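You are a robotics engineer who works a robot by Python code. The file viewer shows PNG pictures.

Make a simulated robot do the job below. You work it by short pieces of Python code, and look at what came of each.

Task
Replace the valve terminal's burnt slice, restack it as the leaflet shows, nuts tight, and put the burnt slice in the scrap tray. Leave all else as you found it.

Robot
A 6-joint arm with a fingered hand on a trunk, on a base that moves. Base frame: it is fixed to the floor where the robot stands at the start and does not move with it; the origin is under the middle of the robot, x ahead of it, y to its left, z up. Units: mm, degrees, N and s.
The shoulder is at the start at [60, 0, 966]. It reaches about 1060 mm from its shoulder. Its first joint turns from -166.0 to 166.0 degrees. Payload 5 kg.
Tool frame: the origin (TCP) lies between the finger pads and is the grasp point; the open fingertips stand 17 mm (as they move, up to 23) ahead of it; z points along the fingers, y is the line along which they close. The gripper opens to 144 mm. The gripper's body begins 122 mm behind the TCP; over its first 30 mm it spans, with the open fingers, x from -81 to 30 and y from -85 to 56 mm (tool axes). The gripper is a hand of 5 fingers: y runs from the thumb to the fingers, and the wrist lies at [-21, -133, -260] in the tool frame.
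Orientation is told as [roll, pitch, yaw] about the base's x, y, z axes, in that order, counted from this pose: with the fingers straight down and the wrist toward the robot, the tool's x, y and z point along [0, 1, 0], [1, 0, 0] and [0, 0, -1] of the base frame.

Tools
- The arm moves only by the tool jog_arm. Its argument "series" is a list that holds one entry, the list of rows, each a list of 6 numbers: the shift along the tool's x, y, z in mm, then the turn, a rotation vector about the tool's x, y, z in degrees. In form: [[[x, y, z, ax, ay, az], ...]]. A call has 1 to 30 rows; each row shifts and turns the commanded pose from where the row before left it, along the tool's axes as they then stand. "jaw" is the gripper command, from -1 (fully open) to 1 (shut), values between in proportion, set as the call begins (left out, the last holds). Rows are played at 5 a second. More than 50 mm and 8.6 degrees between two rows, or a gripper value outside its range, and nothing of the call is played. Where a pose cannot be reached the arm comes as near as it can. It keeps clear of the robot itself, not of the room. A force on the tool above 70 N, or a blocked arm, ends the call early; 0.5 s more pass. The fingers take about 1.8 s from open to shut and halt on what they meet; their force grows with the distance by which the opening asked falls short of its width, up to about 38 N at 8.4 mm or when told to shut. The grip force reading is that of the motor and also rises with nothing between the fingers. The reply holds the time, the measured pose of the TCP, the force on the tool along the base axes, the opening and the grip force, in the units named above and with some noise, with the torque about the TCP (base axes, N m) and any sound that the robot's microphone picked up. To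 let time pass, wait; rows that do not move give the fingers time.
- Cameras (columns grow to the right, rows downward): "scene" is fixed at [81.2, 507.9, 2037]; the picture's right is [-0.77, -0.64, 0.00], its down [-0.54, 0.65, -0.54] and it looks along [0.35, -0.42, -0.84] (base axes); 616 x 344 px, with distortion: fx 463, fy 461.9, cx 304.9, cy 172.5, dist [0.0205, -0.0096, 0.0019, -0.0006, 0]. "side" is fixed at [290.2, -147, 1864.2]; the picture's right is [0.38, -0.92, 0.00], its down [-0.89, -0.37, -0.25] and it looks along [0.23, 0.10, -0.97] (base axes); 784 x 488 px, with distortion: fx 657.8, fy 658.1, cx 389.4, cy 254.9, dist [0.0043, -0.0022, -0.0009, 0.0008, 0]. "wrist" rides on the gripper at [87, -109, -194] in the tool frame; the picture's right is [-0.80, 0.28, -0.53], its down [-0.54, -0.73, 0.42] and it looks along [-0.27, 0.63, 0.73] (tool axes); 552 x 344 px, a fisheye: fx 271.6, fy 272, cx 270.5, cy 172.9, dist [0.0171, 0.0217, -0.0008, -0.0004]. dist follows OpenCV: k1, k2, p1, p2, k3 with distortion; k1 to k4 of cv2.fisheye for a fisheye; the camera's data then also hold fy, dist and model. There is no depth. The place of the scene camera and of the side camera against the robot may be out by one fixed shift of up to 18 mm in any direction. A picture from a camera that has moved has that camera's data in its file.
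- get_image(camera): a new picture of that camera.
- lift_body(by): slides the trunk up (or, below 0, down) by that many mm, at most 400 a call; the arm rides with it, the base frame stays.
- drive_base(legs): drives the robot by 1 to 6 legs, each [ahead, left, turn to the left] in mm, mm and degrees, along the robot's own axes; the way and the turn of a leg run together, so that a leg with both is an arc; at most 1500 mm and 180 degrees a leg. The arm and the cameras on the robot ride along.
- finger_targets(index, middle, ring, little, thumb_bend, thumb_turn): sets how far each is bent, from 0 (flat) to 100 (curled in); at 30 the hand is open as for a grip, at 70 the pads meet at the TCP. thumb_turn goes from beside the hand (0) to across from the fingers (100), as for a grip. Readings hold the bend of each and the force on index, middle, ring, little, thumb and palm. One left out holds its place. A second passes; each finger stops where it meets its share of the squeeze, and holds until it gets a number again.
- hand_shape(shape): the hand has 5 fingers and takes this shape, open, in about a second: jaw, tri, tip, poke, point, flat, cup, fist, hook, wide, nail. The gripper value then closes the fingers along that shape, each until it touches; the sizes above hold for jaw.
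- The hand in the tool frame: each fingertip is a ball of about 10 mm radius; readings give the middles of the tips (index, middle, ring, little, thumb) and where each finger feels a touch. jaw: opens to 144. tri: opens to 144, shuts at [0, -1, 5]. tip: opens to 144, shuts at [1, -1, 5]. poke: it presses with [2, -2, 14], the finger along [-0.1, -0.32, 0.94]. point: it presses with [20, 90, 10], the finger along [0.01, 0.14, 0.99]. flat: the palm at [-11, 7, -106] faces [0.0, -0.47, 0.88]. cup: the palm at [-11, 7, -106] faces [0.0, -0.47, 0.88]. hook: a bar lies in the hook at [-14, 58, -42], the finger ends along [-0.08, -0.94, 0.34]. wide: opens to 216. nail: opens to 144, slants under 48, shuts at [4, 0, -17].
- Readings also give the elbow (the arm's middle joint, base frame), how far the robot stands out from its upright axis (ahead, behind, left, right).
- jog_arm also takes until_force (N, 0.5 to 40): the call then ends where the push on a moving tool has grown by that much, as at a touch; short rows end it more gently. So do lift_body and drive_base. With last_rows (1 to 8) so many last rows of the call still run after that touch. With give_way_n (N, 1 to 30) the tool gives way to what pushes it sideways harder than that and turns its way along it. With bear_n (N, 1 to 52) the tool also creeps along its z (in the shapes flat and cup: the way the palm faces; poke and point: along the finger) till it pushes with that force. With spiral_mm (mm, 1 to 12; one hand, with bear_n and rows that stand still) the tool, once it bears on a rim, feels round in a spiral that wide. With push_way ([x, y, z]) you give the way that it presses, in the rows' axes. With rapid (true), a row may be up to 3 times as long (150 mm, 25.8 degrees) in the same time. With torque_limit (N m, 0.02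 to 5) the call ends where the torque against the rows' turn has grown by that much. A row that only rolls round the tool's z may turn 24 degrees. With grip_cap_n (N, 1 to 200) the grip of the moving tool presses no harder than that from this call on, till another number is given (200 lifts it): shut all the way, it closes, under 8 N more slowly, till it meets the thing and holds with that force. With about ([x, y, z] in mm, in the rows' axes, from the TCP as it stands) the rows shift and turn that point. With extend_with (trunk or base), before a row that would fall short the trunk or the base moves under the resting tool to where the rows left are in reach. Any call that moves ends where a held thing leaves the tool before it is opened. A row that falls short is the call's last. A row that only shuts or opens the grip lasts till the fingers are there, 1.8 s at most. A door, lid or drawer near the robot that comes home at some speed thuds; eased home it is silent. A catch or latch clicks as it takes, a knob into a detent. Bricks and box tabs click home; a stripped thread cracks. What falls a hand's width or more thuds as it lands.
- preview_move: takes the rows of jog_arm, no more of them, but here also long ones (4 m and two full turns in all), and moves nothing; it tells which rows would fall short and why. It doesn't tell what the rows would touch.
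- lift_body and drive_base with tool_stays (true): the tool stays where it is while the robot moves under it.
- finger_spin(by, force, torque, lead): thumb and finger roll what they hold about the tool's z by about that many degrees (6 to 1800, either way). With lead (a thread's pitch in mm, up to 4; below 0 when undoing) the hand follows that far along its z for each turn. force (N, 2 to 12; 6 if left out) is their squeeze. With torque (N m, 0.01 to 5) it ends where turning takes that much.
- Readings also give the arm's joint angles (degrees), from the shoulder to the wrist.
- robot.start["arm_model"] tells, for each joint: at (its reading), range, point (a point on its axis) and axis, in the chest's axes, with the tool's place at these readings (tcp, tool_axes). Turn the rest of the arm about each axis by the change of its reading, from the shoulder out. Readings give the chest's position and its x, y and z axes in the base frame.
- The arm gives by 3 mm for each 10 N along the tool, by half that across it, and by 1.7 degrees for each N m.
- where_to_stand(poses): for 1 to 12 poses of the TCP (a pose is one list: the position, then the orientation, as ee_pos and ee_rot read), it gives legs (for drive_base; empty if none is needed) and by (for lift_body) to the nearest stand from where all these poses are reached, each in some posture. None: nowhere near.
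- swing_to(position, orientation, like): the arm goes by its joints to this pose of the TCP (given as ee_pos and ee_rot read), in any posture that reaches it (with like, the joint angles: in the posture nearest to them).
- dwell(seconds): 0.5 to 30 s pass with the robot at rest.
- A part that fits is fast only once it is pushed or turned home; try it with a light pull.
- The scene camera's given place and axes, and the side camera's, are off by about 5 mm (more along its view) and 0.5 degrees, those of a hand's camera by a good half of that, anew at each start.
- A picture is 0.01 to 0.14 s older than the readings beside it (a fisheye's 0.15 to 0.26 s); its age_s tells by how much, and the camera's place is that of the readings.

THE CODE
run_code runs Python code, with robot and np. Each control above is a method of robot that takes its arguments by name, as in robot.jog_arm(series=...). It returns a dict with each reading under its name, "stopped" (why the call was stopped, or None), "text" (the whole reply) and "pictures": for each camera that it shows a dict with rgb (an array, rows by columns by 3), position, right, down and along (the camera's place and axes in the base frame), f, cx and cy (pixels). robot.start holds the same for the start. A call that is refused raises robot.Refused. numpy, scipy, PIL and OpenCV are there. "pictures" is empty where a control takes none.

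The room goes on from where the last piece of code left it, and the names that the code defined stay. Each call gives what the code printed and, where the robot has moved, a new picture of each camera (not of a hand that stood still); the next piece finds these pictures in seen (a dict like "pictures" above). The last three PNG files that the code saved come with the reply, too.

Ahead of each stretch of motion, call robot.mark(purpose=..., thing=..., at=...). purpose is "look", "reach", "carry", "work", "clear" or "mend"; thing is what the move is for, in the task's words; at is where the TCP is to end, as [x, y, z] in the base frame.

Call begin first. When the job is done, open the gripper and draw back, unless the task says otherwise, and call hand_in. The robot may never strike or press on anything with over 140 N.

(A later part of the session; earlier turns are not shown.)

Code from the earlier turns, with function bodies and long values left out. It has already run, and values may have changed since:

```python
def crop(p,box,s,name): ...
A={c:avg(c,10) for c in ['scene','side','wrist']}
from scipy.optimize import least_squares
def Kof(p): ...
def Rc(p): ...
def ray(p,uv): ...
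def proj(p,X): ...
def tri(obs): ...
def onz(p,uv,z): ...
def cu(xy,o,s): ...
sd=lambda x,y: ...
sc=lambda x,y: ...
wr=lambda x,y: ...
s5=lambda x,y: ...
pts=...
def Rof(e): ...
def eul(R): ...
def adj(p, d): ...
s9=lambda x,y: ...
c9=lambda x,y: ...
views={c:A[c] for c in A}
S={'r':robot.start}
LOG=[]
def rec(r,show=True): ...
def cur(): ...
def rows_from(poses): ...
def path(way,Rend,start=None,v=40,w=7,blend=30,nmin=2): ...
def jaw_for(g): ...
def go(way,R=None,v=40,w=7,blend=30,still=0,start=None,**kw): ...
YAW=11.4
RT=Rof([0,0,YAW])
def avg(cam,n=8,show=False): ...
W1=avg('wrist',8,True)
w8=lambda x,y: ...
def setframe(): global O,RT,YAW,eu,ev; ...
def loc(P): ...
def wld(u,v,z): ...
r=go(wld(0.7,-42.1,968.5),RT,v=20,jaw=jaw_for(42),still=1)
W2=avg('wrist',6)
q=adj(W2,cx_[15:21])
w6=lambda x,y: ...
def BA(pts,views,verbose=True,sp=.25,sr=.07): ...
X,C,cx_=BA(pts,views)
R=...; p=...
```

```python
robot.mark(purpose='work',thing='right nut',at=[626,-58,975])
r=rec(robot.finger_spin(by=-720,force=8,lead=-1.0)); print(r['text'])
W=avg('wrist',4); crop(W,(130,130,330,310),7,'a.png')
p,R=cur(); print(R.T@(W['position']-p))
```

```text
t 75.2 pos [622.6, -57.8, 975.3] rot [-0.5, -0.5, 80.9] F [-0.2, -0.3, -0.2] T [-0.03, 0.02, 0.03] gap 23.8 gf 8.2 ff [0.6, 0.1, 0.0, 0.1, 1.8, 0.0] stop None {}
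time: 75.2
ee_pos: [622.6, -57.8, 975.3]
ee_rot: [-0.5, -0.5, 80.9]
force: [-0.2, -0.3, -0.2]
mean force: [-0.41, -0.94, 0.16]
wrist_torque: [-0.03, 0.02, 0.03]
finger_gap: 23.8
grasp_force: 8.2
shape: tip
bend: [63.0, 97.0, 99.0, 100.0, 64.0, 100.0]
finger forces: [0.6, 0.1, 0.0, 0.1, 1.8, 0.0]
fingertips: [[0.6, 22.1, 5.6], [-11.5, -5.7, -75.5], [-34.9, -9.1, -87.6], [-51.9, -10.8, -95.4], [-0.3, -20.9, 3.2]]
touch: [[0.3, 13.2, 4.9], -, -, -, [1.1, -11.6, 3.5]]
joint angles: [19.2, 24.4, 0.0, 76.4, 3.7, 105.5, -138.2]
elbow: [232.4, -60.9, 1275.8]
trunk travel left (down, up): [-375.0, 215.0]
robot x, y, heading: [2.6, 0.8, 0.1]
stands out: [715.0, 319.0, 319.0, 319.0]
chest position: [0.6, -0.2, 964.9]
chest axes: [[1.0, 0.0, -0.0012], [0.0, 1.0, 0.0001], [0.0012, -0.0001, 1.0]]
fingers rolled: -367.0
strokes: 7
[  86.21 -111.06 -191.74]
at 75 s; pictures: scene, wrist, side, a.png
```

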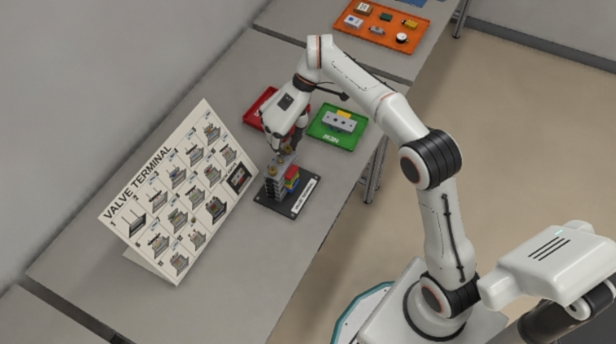

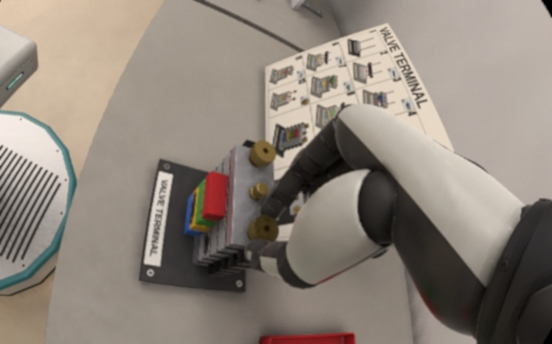

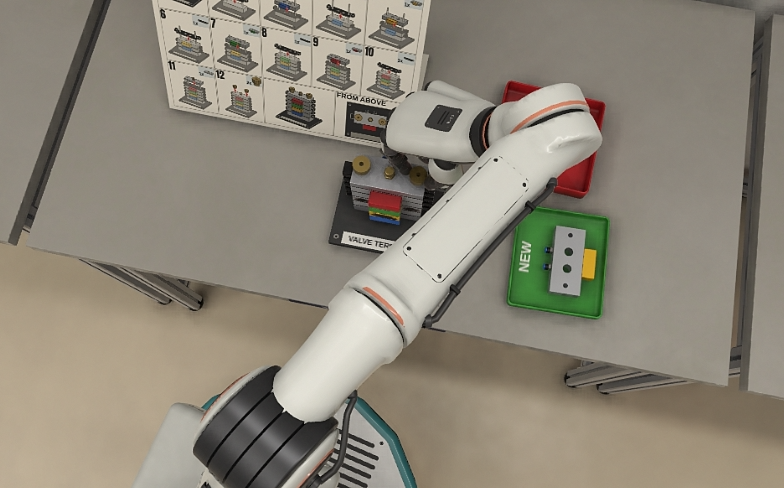

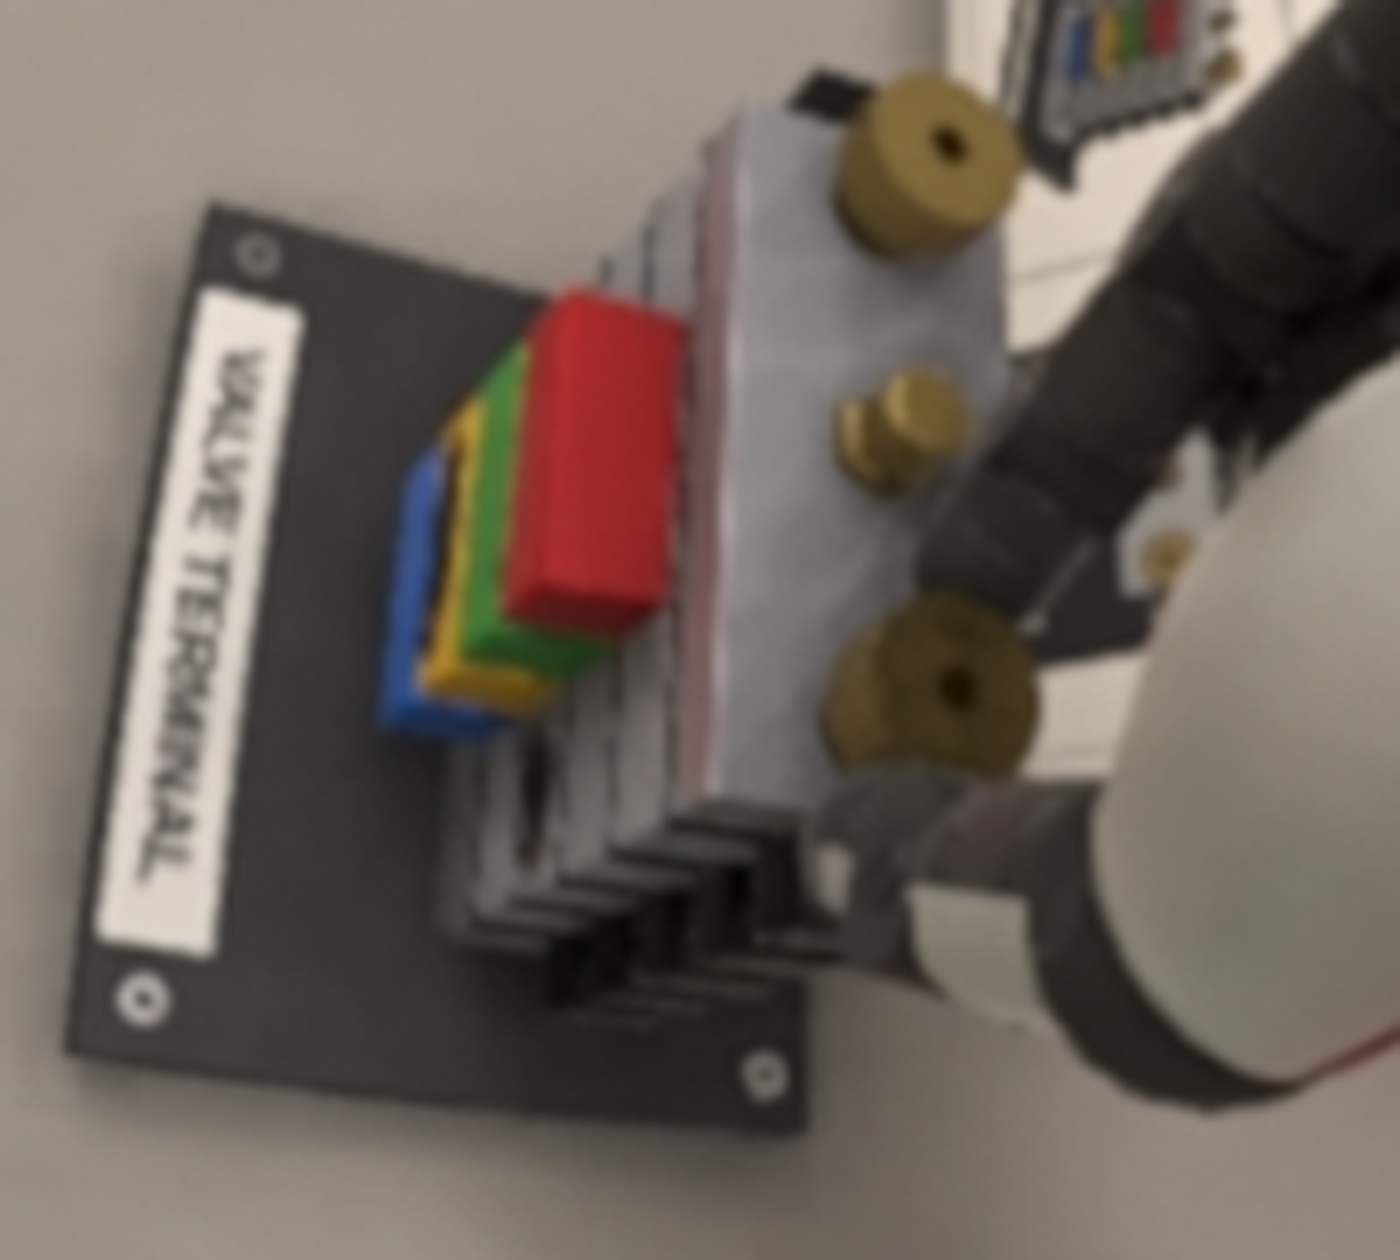

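```python
print({k:v for k,v in r.items() if k not in('pictures','text')})
W3=avg('wrist',8); views['w3']=W3
w7=lambda x,y:cu((x,y),(130,130),7)
for n,xy in dict(nutL=(949,145),FL=(257,256),FR=(143,999),BR=(764,1075),epFL=(745,103),epFR=(712,795)).items(): pts[n]['w3']=w7(*xy)
X,C,cx_=BA(pts,views); setframe(); print(O,YAW,loc(X['nutL']))
Sd=avg('side',6); crop(Sd,(340,130,460,230),12,'a.png')
o,d=ray(C['w3'],w7(957,688))
for z in (967,970,973,976): print(z,loc(o+d*(z-o[2])/d[2]))
crop(W3,(220,190,310,280),14,'b.png')
```

```text
{'stopped': None, 'time': 75.2, 'ee_pos': [622.6, -57.8, 975.3], 'ee_rot': [-0.5, -0.5, 80.9], 'force': [-0.2, -0.3, -0.2], 'mean force': [-0.41, -0.94, 0.16], 'wrist_torque': [-0.03, 0.02, 0.03], 'finger_gap': 23.8, 'grasp_force': 8.2, 'shape': 'tip', 'bend': [63.0, 97.0, 99.0, 100.0, 64.0, 100.0], 'finger forces': [0.6, 0.1, 0.0, 0.1, 1.8, 0.0], 'fingertips': [[0.6, 22.1, 5.6], [-11.5, -5.7, -75.5], [-34.9, -9.1, -87.6], [-51.9, -10.8, -95.4], [-0.3, -20.9, 3.2]], 'touch': [[0.3, 13.2, 4.9], None, None, None, [1.1, -11.6, 3.5]], 'joint angles': [19.2, 24.4, 0.0, 76.4, 3.7, 105.5, -138.2], 'elbow': [232.4, -60.9, 1275.8], 'trunk travel left (down, up)': [-375.0, 215.0], 'robot x, y, heading': [2.6, 0.8, 0.1], 'stands out': [715.0, 319.0, 319.0, 319.0], 'chest position': [0.6, -0.2, 964.9], 'chest axes': [[1.0, 0.0, -0.0012], [0.0, 1.0, 0.0001], [0.0012, -0.0001, 1.0]], 'fingers rolled': -367.0, 'strokes': 7}
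[-2.07 -8.48 -4.21 -0.79 -0.27  0.33  0.08 -0.44  0.19  1.22  2.02  1.17 -0.37 -0.21 -0.27 -1.13  1.63 -2.04  0.12 -0.22  0.27] 19.002431103525915
[[ 0.03 -0.01 -0.06  0.   -0.02  0.  ]
 [-0.19  0.31  0.03 -0.08 -0.04  0.03]
 [ 0.14 -0.32  0.02  0.09  0.05 -0.03]
 [ 0.01  0.03 -0.01  0.   -0.01  0.02]]
nutL [605.94  24.1  968.45] {'side': [0.0, -0.0], 'scene': [-0.0, 0.0], 'wrist': [0.0, 0.0], 'w1': [-0.1, 0.2], 'w2': [-0.0, -0.1], 'w3': [0.1, 0.1]}
nutR [622.56 -58.33 968.4 ] {'side': [0.1, -0.1], 'scene': [0.1, -0.0], 'wrist': [-0.1, -0.1], 'w1': [-0.1, 0.1], 'w2': [0.0, -0.1]}
FL [525.01  40.85 825.61] {'side': [0.0, 0.1], 'scene': [0.0, -0.0], 'wrist': [-0.1, -0.1], 'w1': [0.2, -0.2], 'w2': [0.0, 0.0], 'w3': [-0.1, -0.1]}
FR [ 554.41 -104.35  825.66] {'side': [0.0, 0.1], 'scene': [-0.1, -0.0], 'wrist': [0.1, -0.1], 'w1': [-0.1, -0.0], 'w2': [0.1, 0.0], 'w3': [-0.0, 0.0]}
BR [672.05 -80.63 825.7 ] {'side': [0.0, -0.1], 'wrist': [-0.0, 0.3], 'w3': [0.0, -0.1]}
epFL [580.27  31.71 946.4 ] {'side': [0.0, -0.1], 'scene': [0.2, 0.5], 'wrist': [-0.6, -0.6], 'w1': [0.1, 0.1], 'w2': [0.1, -0.0], 'w3': [-0.0, 0.2]}
epFR [601.82 -74.49 946.4 ] {'side': [-0.6, -0.2], 'scene': [0.1, -0.5], 'wrist': [1.0, 0.8], 'w1': [-0.0, 0.0], 'w3': [0.0, -0.2]}
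newfar [ 669.92 -308.84  838.18] {'side': [0.0, 0.0], 'scene': [-0.1, -0.0], 'wrist': [-0.0, 0.1]}
newnear [ 588.36 -328.6   838.17] {'side': [-0.1, -0.0], 'scene': [0.0, -0.0], 'wrist': [0.1, -0.0]}
newb1 [ 642.65 -315.52  838.16] {'side': [-0.0, 0.0], 'scene': [0.1, 0.0], 'wrist': [0.1, -0.1]}
newb2 [ 615.58 -322.06  838.17] {'side': [-0.0, -0.0], 'scene': [0.0, 0.1], 'wrist': [0.0, 0.0]}
leafBR [707.78 -10.51 820.06] {'side': [-0.2, -0.1], 'scene': [-0.1, -0.2], 'w1': [0.0, 0.2]}
leafBL [625.18 401.29 820.06] {'side': [0.0, -0.1], 'scene': [-0.0, 0.0], 'w1': [-0.1, 0.2]}
leafTR [ 854.91   18.55 1080.17] {'w1': [0.0, 0.0], 'scene': [-0.0, 0.1]}
ecoilL [565.86  -2.59 929.88] {'w1': [0.8, -0.6], 'side': [-0.2, 1.0], 'wrist': [-0.7, -0.1]}
[614.25 -17.12   0.  ] 11.404455772409712 [  0.    42.04 968.45]
967 [  1.1  -40.97 967.  ]
970 [ -0.77 -42.14 970.  ]
973 [ -2.65 -43.32 973.  ]
976 [ -4.53 -44.49 976.  ]
at 75 s; pictures: a.png, b.png
```

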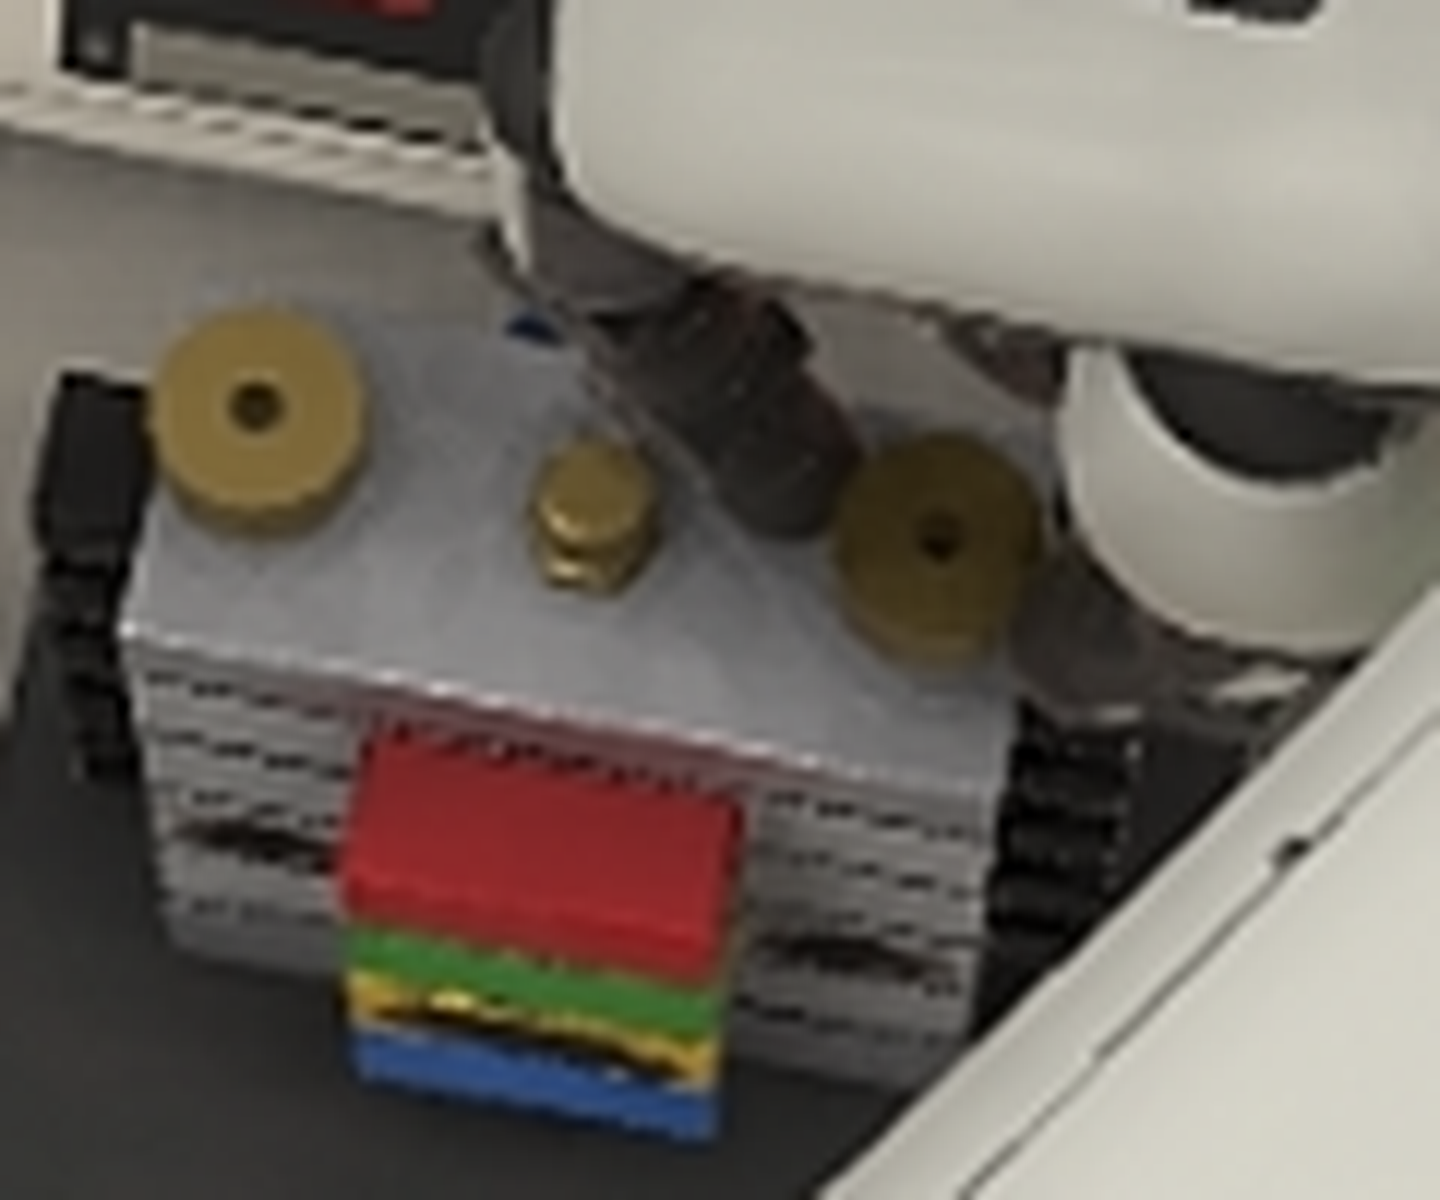

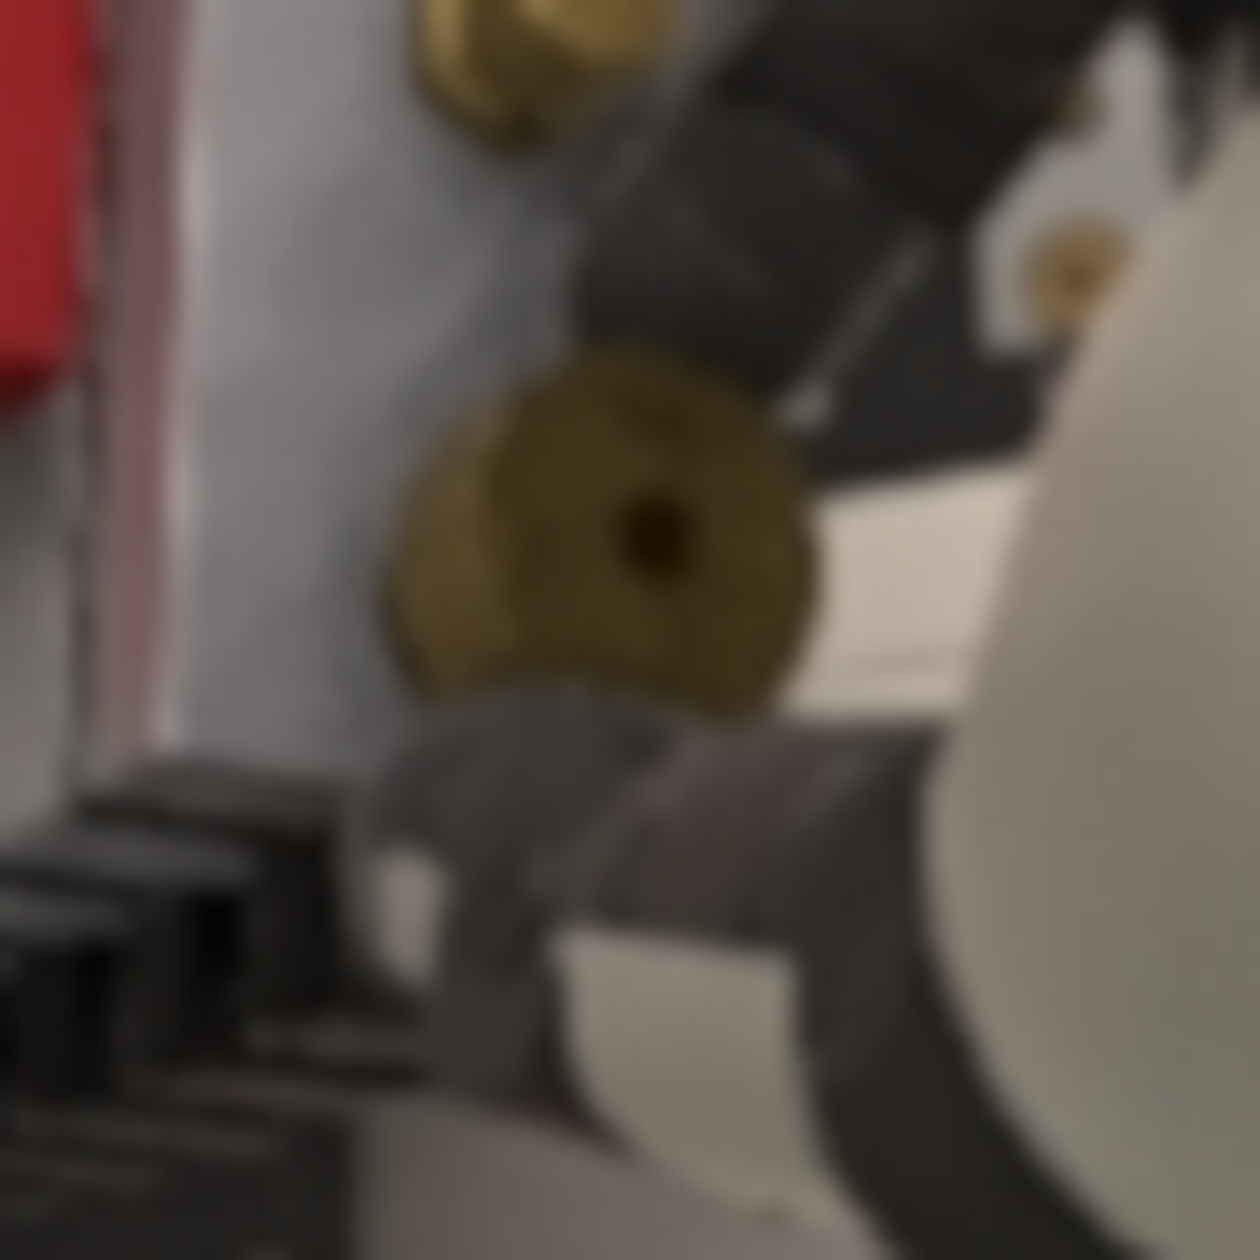

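```python
for i in range(2):
    r=rec(robot.dwell(seconds=0.5)); W=avg('wrist',1); p,R=cur(); print(W['position'],R.T@(W['position']-p),r['fingertips'],r.get('touch'),r['chest position'],r['joint angles'])
print(W3['position'])
print(r['text'])
```

```text
t 75.7 pos [622.6, -57.6, 975.3] rot [-0.5, -0.6, 81.0] F [-0.2, 0.1, 0.1] T [0.0, -0.01, 0.0] gap 20.6 gf 4.1 ff [6.2, 0.0, 0.0, 0.1, 7.0, 0.1] stop None {}
[ 518.  -155.1 1165.3] [  86.39 -110.67 -191.93] [[1.3, 19.7, 5.3], [-12.0, -4.5, -76.9], [-34.9, -9.1, -87.6], [-51.6, -10.0, -95.5], [-0.3, -20.9, 3.2]] [[0.4, 12.4, 5.3], None, None, None, [0.9, -12.4, 4.0]] [0.6, -0.2, 965.0] [19.2, 24.4, 0.0, 76.4, 3.7, 105.5, -138.2]
t 76.2 pos [622.5, -57.8, 975.3] rot [-0.5, -0.5, 81.0] F [0.5, -0.4, 1.5] T [-0.03, -0.01, -0.04] gap 24.1 gf 7.5 ff [1.1, 0.0, 0.0, 0.0, 2.1, 0.0] stop None {}
[ 518.  -155.2 1165.4] [  86.31 -110.89 -191.84] [[1.4, 21.7, 4.7], [-12.3, -5.1, -77.9], [-35.9, -7.5, -87.8], [-52.0, -10.8, -96.2], [-0.3, -20.9, 3.2]] [[0.2, 13.5, 5.2], None, None, None, [1.3, -11.8, 4.0]] [0.6, -0.2, 964.9] [19.2, 24.4, 0.0, 76.4, 3.7, 105.5, -138.2]
[ 518.  -155.2 1165.3]
time: 76.2
ee_pos: [622.5, -57.8, 975.3]
ee_rot: [-0.5, -0.5, 81.0]
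force: [0.5, -0.4, 1.5]
mean force: [-0.76, -1.04, -0.14]
wrist_torque: [-0.03, -0.01, -0.04]
finger_gap: 24.1
grasp_force: 7.5
shape: tip
bend: [63.0, 98.0, 100.0, 100.0, 64.0, 100.0]
finger forces: [1.1, 0.0, 0.0, 0.0, 2.1, 0.0]
fingertips: [[1.4, 21.7, 4.7], [-12.3, -5.1, -77.9], [-35.9, -7.5, -87.8], [-52.0, -10.8, -96.2], [-0.3, -20.9, 3.2]]
touch: [[0.2, 13.5, 5.2], -, -, -, [1.3, -11.8, 4.0]]
joint angles: [19.2, 24.4, 0.0, 76.4, 3.7, 105.5, -138.2]
elbow: [231.0, -56.6, 1273.2]
trunk travel left (down, up): [-375.0, 215.0]
robot x, y, heading: [2.6, 0.8, 0.1]
stands out: [715.0, 319.0, 319.0, 319.0]
chest position: [0.6, -0.2, 964.9]
chest axes: [[1.0, 0.0, -0.0012], [0.0, 1.0, 0.0001], [0.0012, -0.0001, 1.0]]
at 76 s; pictures: scene, wrist, side
```

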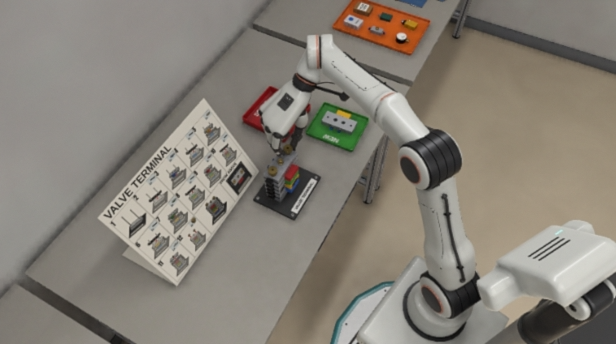

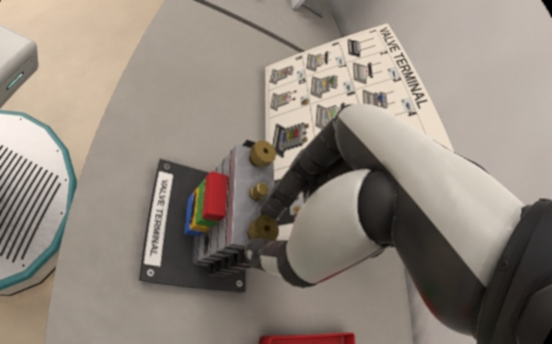

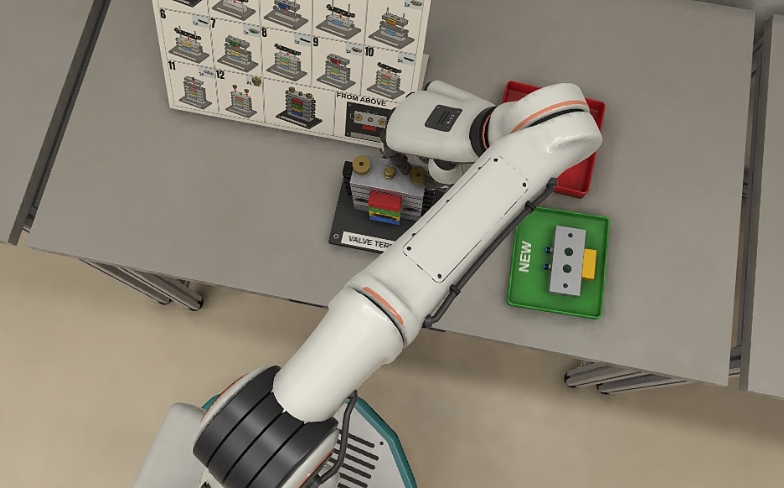

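```python
def dark(img,uv,rad=3.0,it=4,sign=1):
    g=img.astype(float).sum(2)*sign; uv=np.array(uv,float)
    for _ in range(it):
        x0,y0=np.round(uv).astype(int); k=int(rad+3); ys,xs=np.mgrid[y0-k:y0+k+1,x0-k:x0+k+1]; s=g[y0-k:y0+k+1,x0-k:x0+k+1]
        d=np.hypot(xs-uv[0],ys-uv[1]); ring=(d>rad)&(d<rad+1.5); bg=np.median(s[ring])
        w=np.clip(bg-s,0,None)*np.clip(rad+.5-d,0,1); w=np.clip(w-.15*w.max(),0,None); uv=np.array([(w*xs).sum(),(w*ys).sum()])/w.sum()
    return uv
a0=dark(A['side']['rgb'],(417.8,174.1)); a1=dark(Sd['rgb'],(417.7,174.5)); print(a0,a1,dark(A['side']['rgb'],(360.8,163.3)),dark(Sd['rgb'],(360.8,163.3)))
b=dark(W3['rgb'],(266.3,227.9),3.5); print(b)
P_,e=tri([(C['side'],a1),(C['w3'],b)]); print(loc(P_),e)
Sc=avg('scene',8); crop(Sc,(260,120,320,190),16,'a.png')
CAM=np.array([87,-109,-194.])
def tcp_true(W,R=None):
    Rt=Rc(W).T@MT
    return W['position']-Rt@CAM,Rt
MT=np.array([[-0.7958,0.2843,-0.5347],[-0.5431,-0.7256,0.4225],[-0.2679,0.6266,0.7318]]); U,_,Vt=np.linalg.svd(MT); MT=U@Vt
for W in (W1,W2,W3):
    p,R=tcp_true(W); print(p,loc(p),eul(R))
```

```text
[417.81 174.12] [417.86 174.43] [360.87 163.35] [360.87 163.35]
[266.44 227.88]
[ -1.24 -42.34 970.67] [[0.1, -0.1], [-0.3, -0.2]]
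[ 627.43  -58.97 1038.62] [   4.64  -43.64 1038.62] [ 0.07  0.25 11.63]
[625.6  -59.7  969.16] [  2.7  -43.98 969.16] [-0.09 -0.22 11.53]
[623.21 -59.92 973.1 ] [  0.32 -43.73 973.1 ] [-0.51 -0.53 80.85]
at 76 s; pictures: a.png
```

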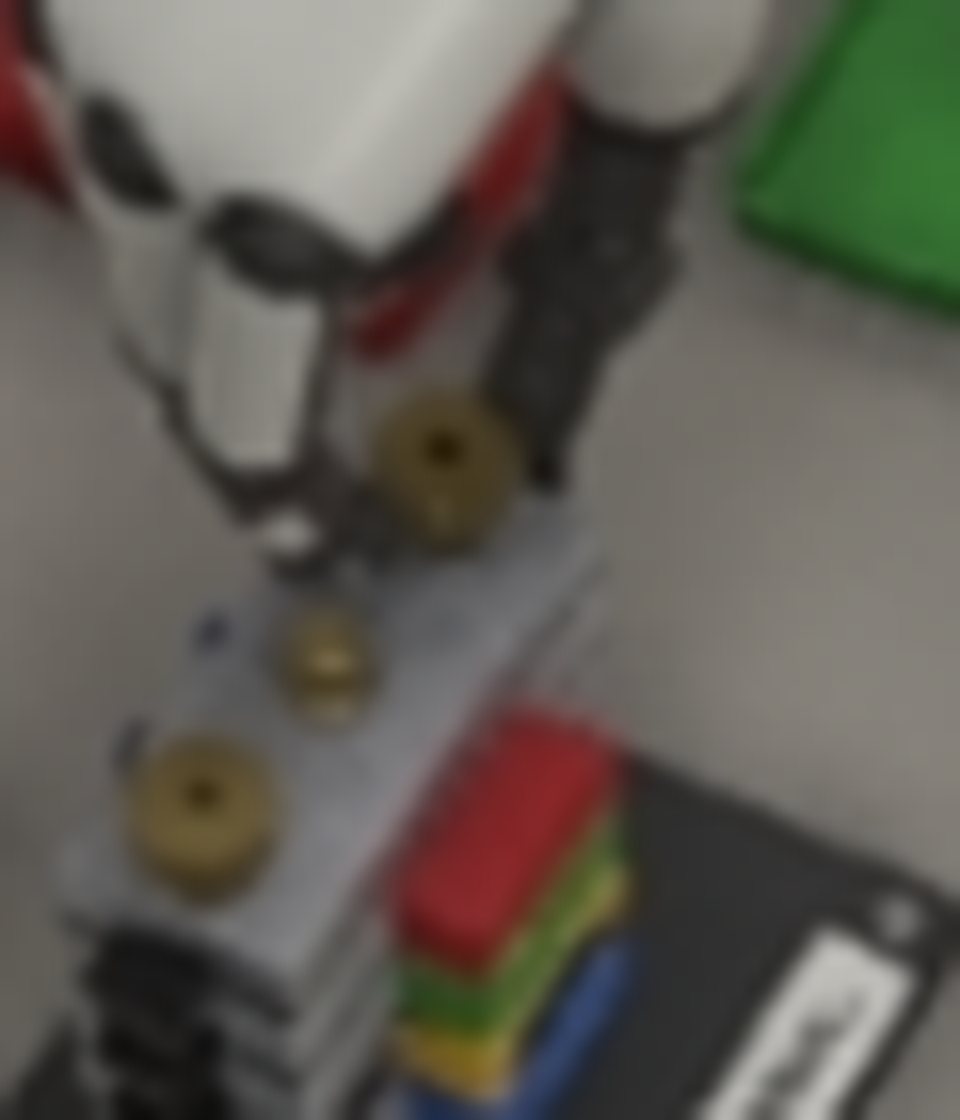

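```python
r=rec(robot.jog_arm(series=[[[0,0,0,0,0,0],[0,0,-2,0,0,0],[0,0,-2,0,0,0],[0,0,-2,0,0,0],[0]*6,[0]*6,[0]*6]],jaw=1,grip_cap_n=10,until_force=3))
print(r.get('mean force'),r['fingertips'],r.get('touch'))
def wc(W): return adj(W,cx_[15:21])
W=avg('wrist',6); Sd=avg('side',6)
b=dark(W['rgb'],(266.3,227.9),3.5); a1=dark(Sd['rgb'],(417.9,173.5)); P_,e=tri([(C['side'],a1),(wc(W),b)]); print(b,a1,loc(P_),e,loc(tcp_true(W)[0]))
crop(W,(200,170,320,290),10,'a.png')
```

```text
t 77.5 pos [622.3, -58.3, 975.7] rot [-0.5, -0.6, 80.9] F [0.4, -0.3, -0.1] T [-0.03, -0.02, 0.0] gap 19.4 gf 10.3 ff [8.2, 0.1, 0.1, 0.0, 9.0, 0.0] stop stopped in row 3: the force on the tool changed by as much as was asked; the commanded pose now lies on the row's line, as far along as the tool got {}
None [[0.0, 20.5, 6.0], [-12.4, -3.2, -82.0], [-35.1, -7.0, -92.8], [-51.5, -7.5, -99.8], [0.5, -19.4, 4.8]] [[0.3, 13.0, 4.4], None, None, None, [-0.7, -10.6, 4.8]]
[266.72 227.49] [417.81 174.52] [ -1.6  -42.43 971.64] [[0.2, -0.2], [-0.4, -0.3]] [  0.05 -44.14 973.6 ]
at 77 s; pictures: scene, wrist, side, a.png
```

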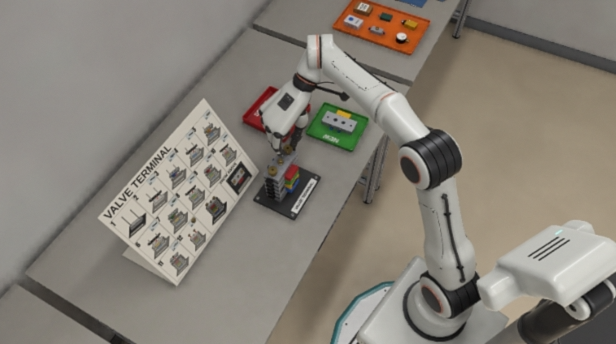

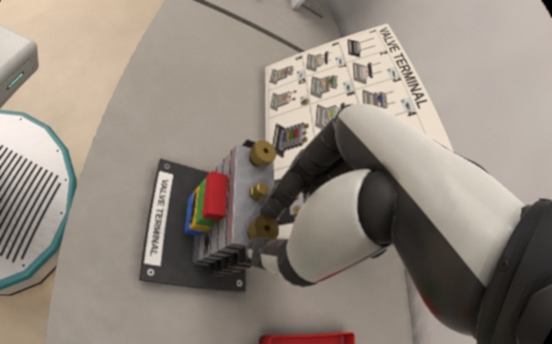

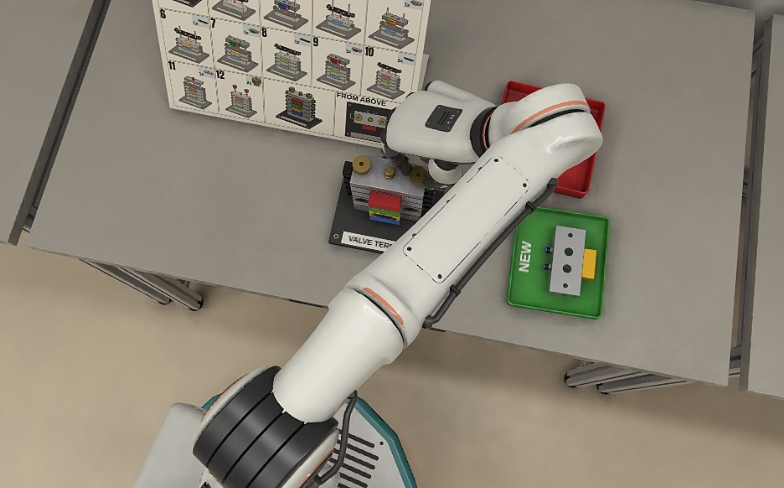

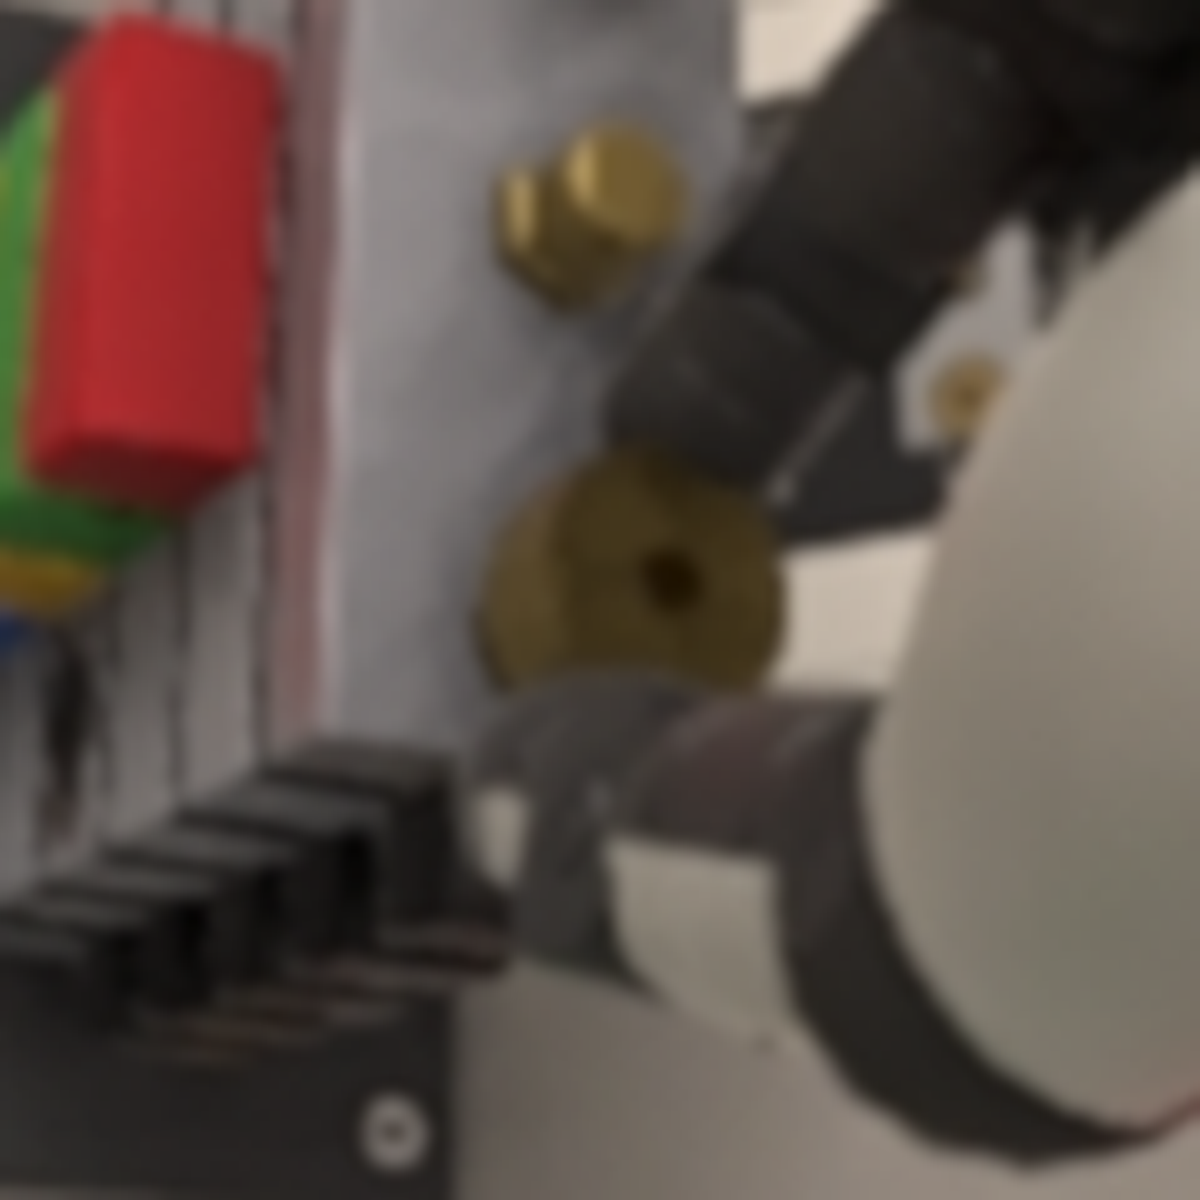

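```python
BI=[]
def true(n=2):
    W=avg('wrist',n); p,R=tcp_true(W); pr,Rr=cur()
    BI.append((S['r']['joint angles'],pr.copy(),p.copy(),S['r']['ee_rot'],eul(R))); return p,R
def st():
    p,R=true(); print('   true',loc(p),eul(R),'bias',cur()[0]-p); return p,R
p,R=st()
r=rec(robot.jog_arm(series=[[[0]*6]],jaw=jaw_for(36)))
r=go([625.7,-56.1,967.8],RT,w=14 if False else 8)
p,R=st()
r=rec(robot.finger_spin(by=-720,force=8,lead=-1.0)); print(r['text'])
p,R=st()
W=avg('wrist',4); crop(W,(190,160,330,300),9,'a.png')
```

```text
   true [  0.05 -44.14 973.6 ] [-0.54 -0.56 80.84] bias [-0.73  2.08  2.1 ]
t 79.0 pos [622.7, -57.5, 975.8] rot [-0.5, -0.6, 80.9] F [-0.2, -0.4, -0.1] T [-0.01, -0.01, 0.0] gap 36.1 gf 0.1 ff [0.0, 0.0, 0.0, 0.0, 0.0, 0.1] stop None {}
t 82.0 pos [625.8, -56.2, 967.5] rot [-0.1, 0.1, 11.4] F [-1.5, 0.6, 0.7] T [-0.04, 0.03, -0.02] gap 36.4 gf 0.0 ff [0.0, 0.0, 0.0, 0.0, 0.1, 0.0] stop None {}
   true [  2.71 -41.58 967.81] [ 0.04  0.02 11.23] bias [ 0.67  1.14 -0.31]
t 158.4 pos [623.2, -54.9, 977.0] rot [-0.5, -0.7, 80.8] F [6.7, -1.3, 1.2] T [-0.04, -0.33, -0.3] gap 41.1 gf 0.1 ff [0.1, 0.0, 0.0, 0.1, 0.1, 0.0] stop None {}
time: 158.4
ee_pos: [623.2, -54.9, 977.0]
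ee_rot: [-0.5, -0.7, 80.8]
force: [6.7, -1.3, 1.2]
mean force: [2.61, -0.78, 0.68]
wrist_torque: [-0.04, -0.33, -0.3]
finger_gap: 41.1
grasp_force: 0.1
shape: tip
bend: [57.0, 93.0, 95.0, 96.0, 58.0, 100.0]
finger forces: [0.1, 0.0, 0.0, 0.1, 0.1, 0.0]
fingertips: [[1.0, 31.5, 6.5], [-12.6, -5.1, -66.5], [-34.7, -10.5, -78.7], [-52.3, -12.0, -87.8], [0.1, -32.8, 4.5]]
joint angles: [19.1, 23.8, 0.0, 76.7, 3.9, 105.5, -138.0]
elbow: [230.0, -58.6, 1275.8]
trunk travel left (down, up): [-375.0, 215.0]
robot x, y, heading: [2.7, 0.8, 0.1]
stands out: [713.0, 319.0, 319.0, 319.0]
chest position: [1.2, 0.5, 967.1]
chest axes: [[1.0, 0.0, -0.0015], [0.0, 1.0, 0.0001], [0.0015, -0.0001, 1.0]]
fingers rolled: -551.0
strokes: 5
   true [ -1.07 -40.39 976.54] [-0.44 -0.76 80.85] bias [2.01 2.02 0.46]
at 159 s; pictures: scene, wrist, side, a.png
```

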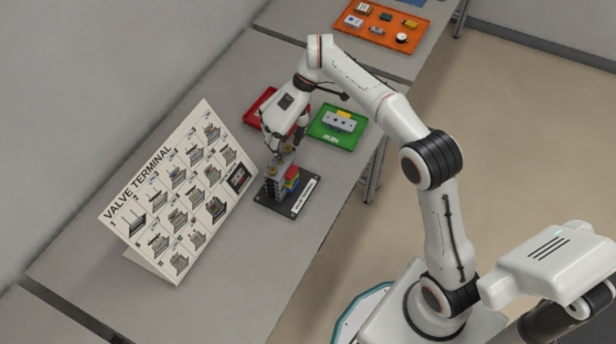

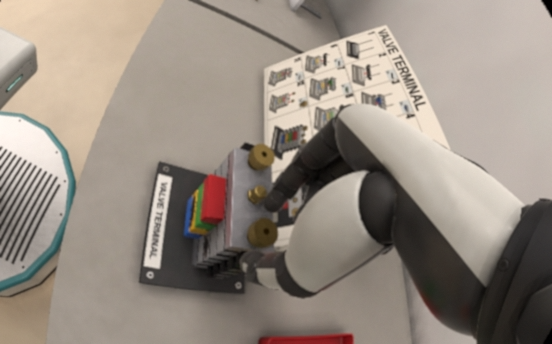

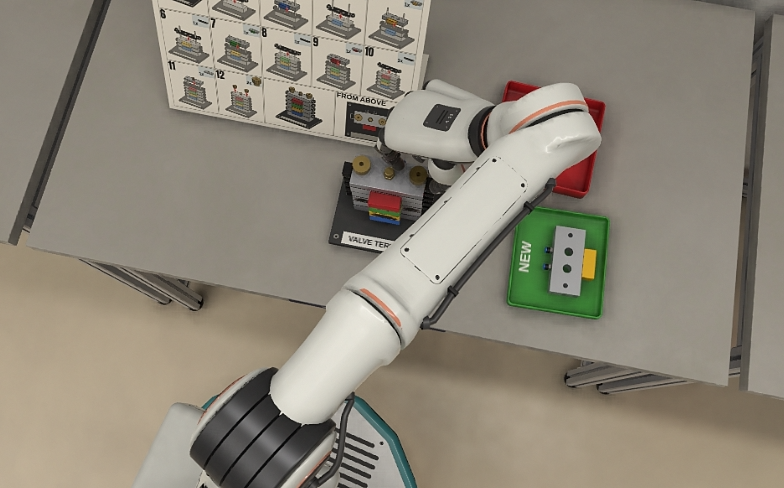

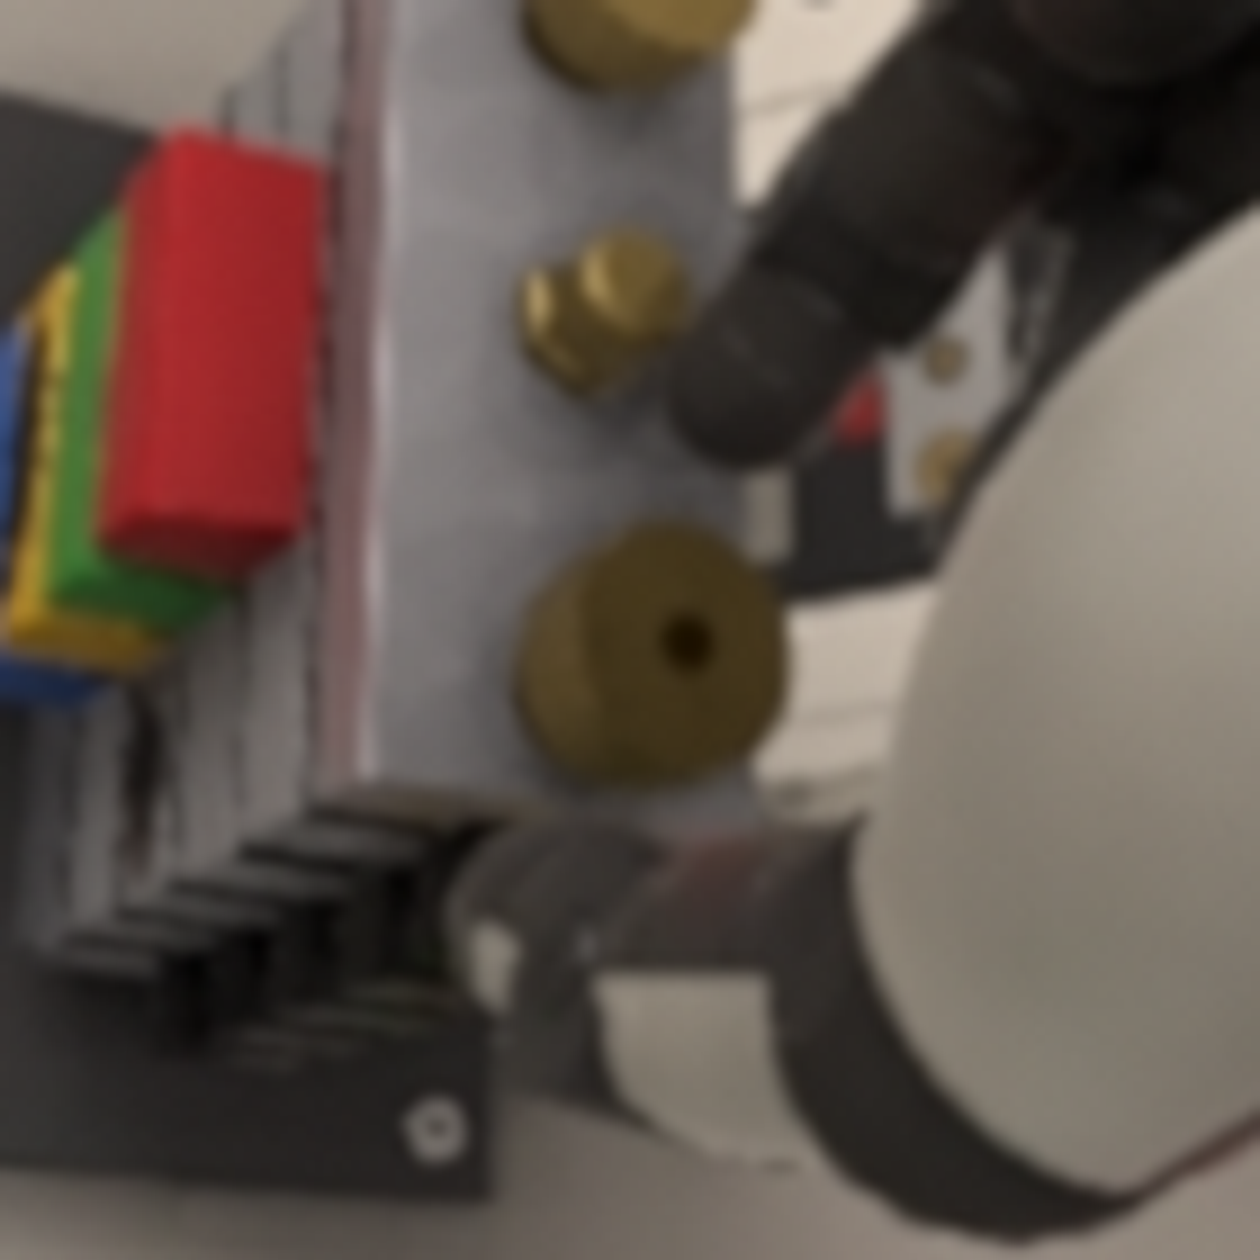

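```python
r=rec(robot.dwell(seconds=0.5)); print(r['mean force']); p,R=st()
W=avg('wrist',6); Sd=avg('side',6)
b=dark(W['rgb'],(266.0,230.8),3.5); a1=dark(Sd['rgb'],(417.9,173.5)); P_,e=tri([(C['side'],a1),(wc(W),b)]); print(b,a1,loc(P_),e)
for n in ('nutL','FL','FR','BR'):
    u=proj(wc(W),X[n])[0]; print(n,u,dark(W['rgb'],u,3.5 if n=='nutL' else 1.6)-u)
crop(Sd,(340,130,460,230),12,'a.png')
```

```text
t 163.1 pos [623.1, -54.9, 977.0] rot [-0.5, -0.7, 80.8] F [4.0, -1.2, 0.5] T [0.08, 0.18, -0.06] gap 41.1 gf 0.0 ff [0.0, 0.0, 0.1, 0.1, 0.1, 0.0] stop None {}
[5.23, -1.33, 0.93]
   true [ -1.14 -40.44 976.53] [-0.45 -0.75 80.85] bias [1.97 2.08 0.47]
[265.99 230.9 ] [417.88 173.77] [ -1.91 -41.91 973.3 ] [[-0.2, 0.2], [0.4, 0.3]]
nutL [264.4  155.08] [-0.47 -1.44]
FL [165.88 169.76] [-0.02  2.85]
FR [150.16 275.76] [-0.18 -1.27]
BR [238.34 286.04] [-0.13 -1.39]
at 164 s; pictures: scene, wrist, side, a.png
```

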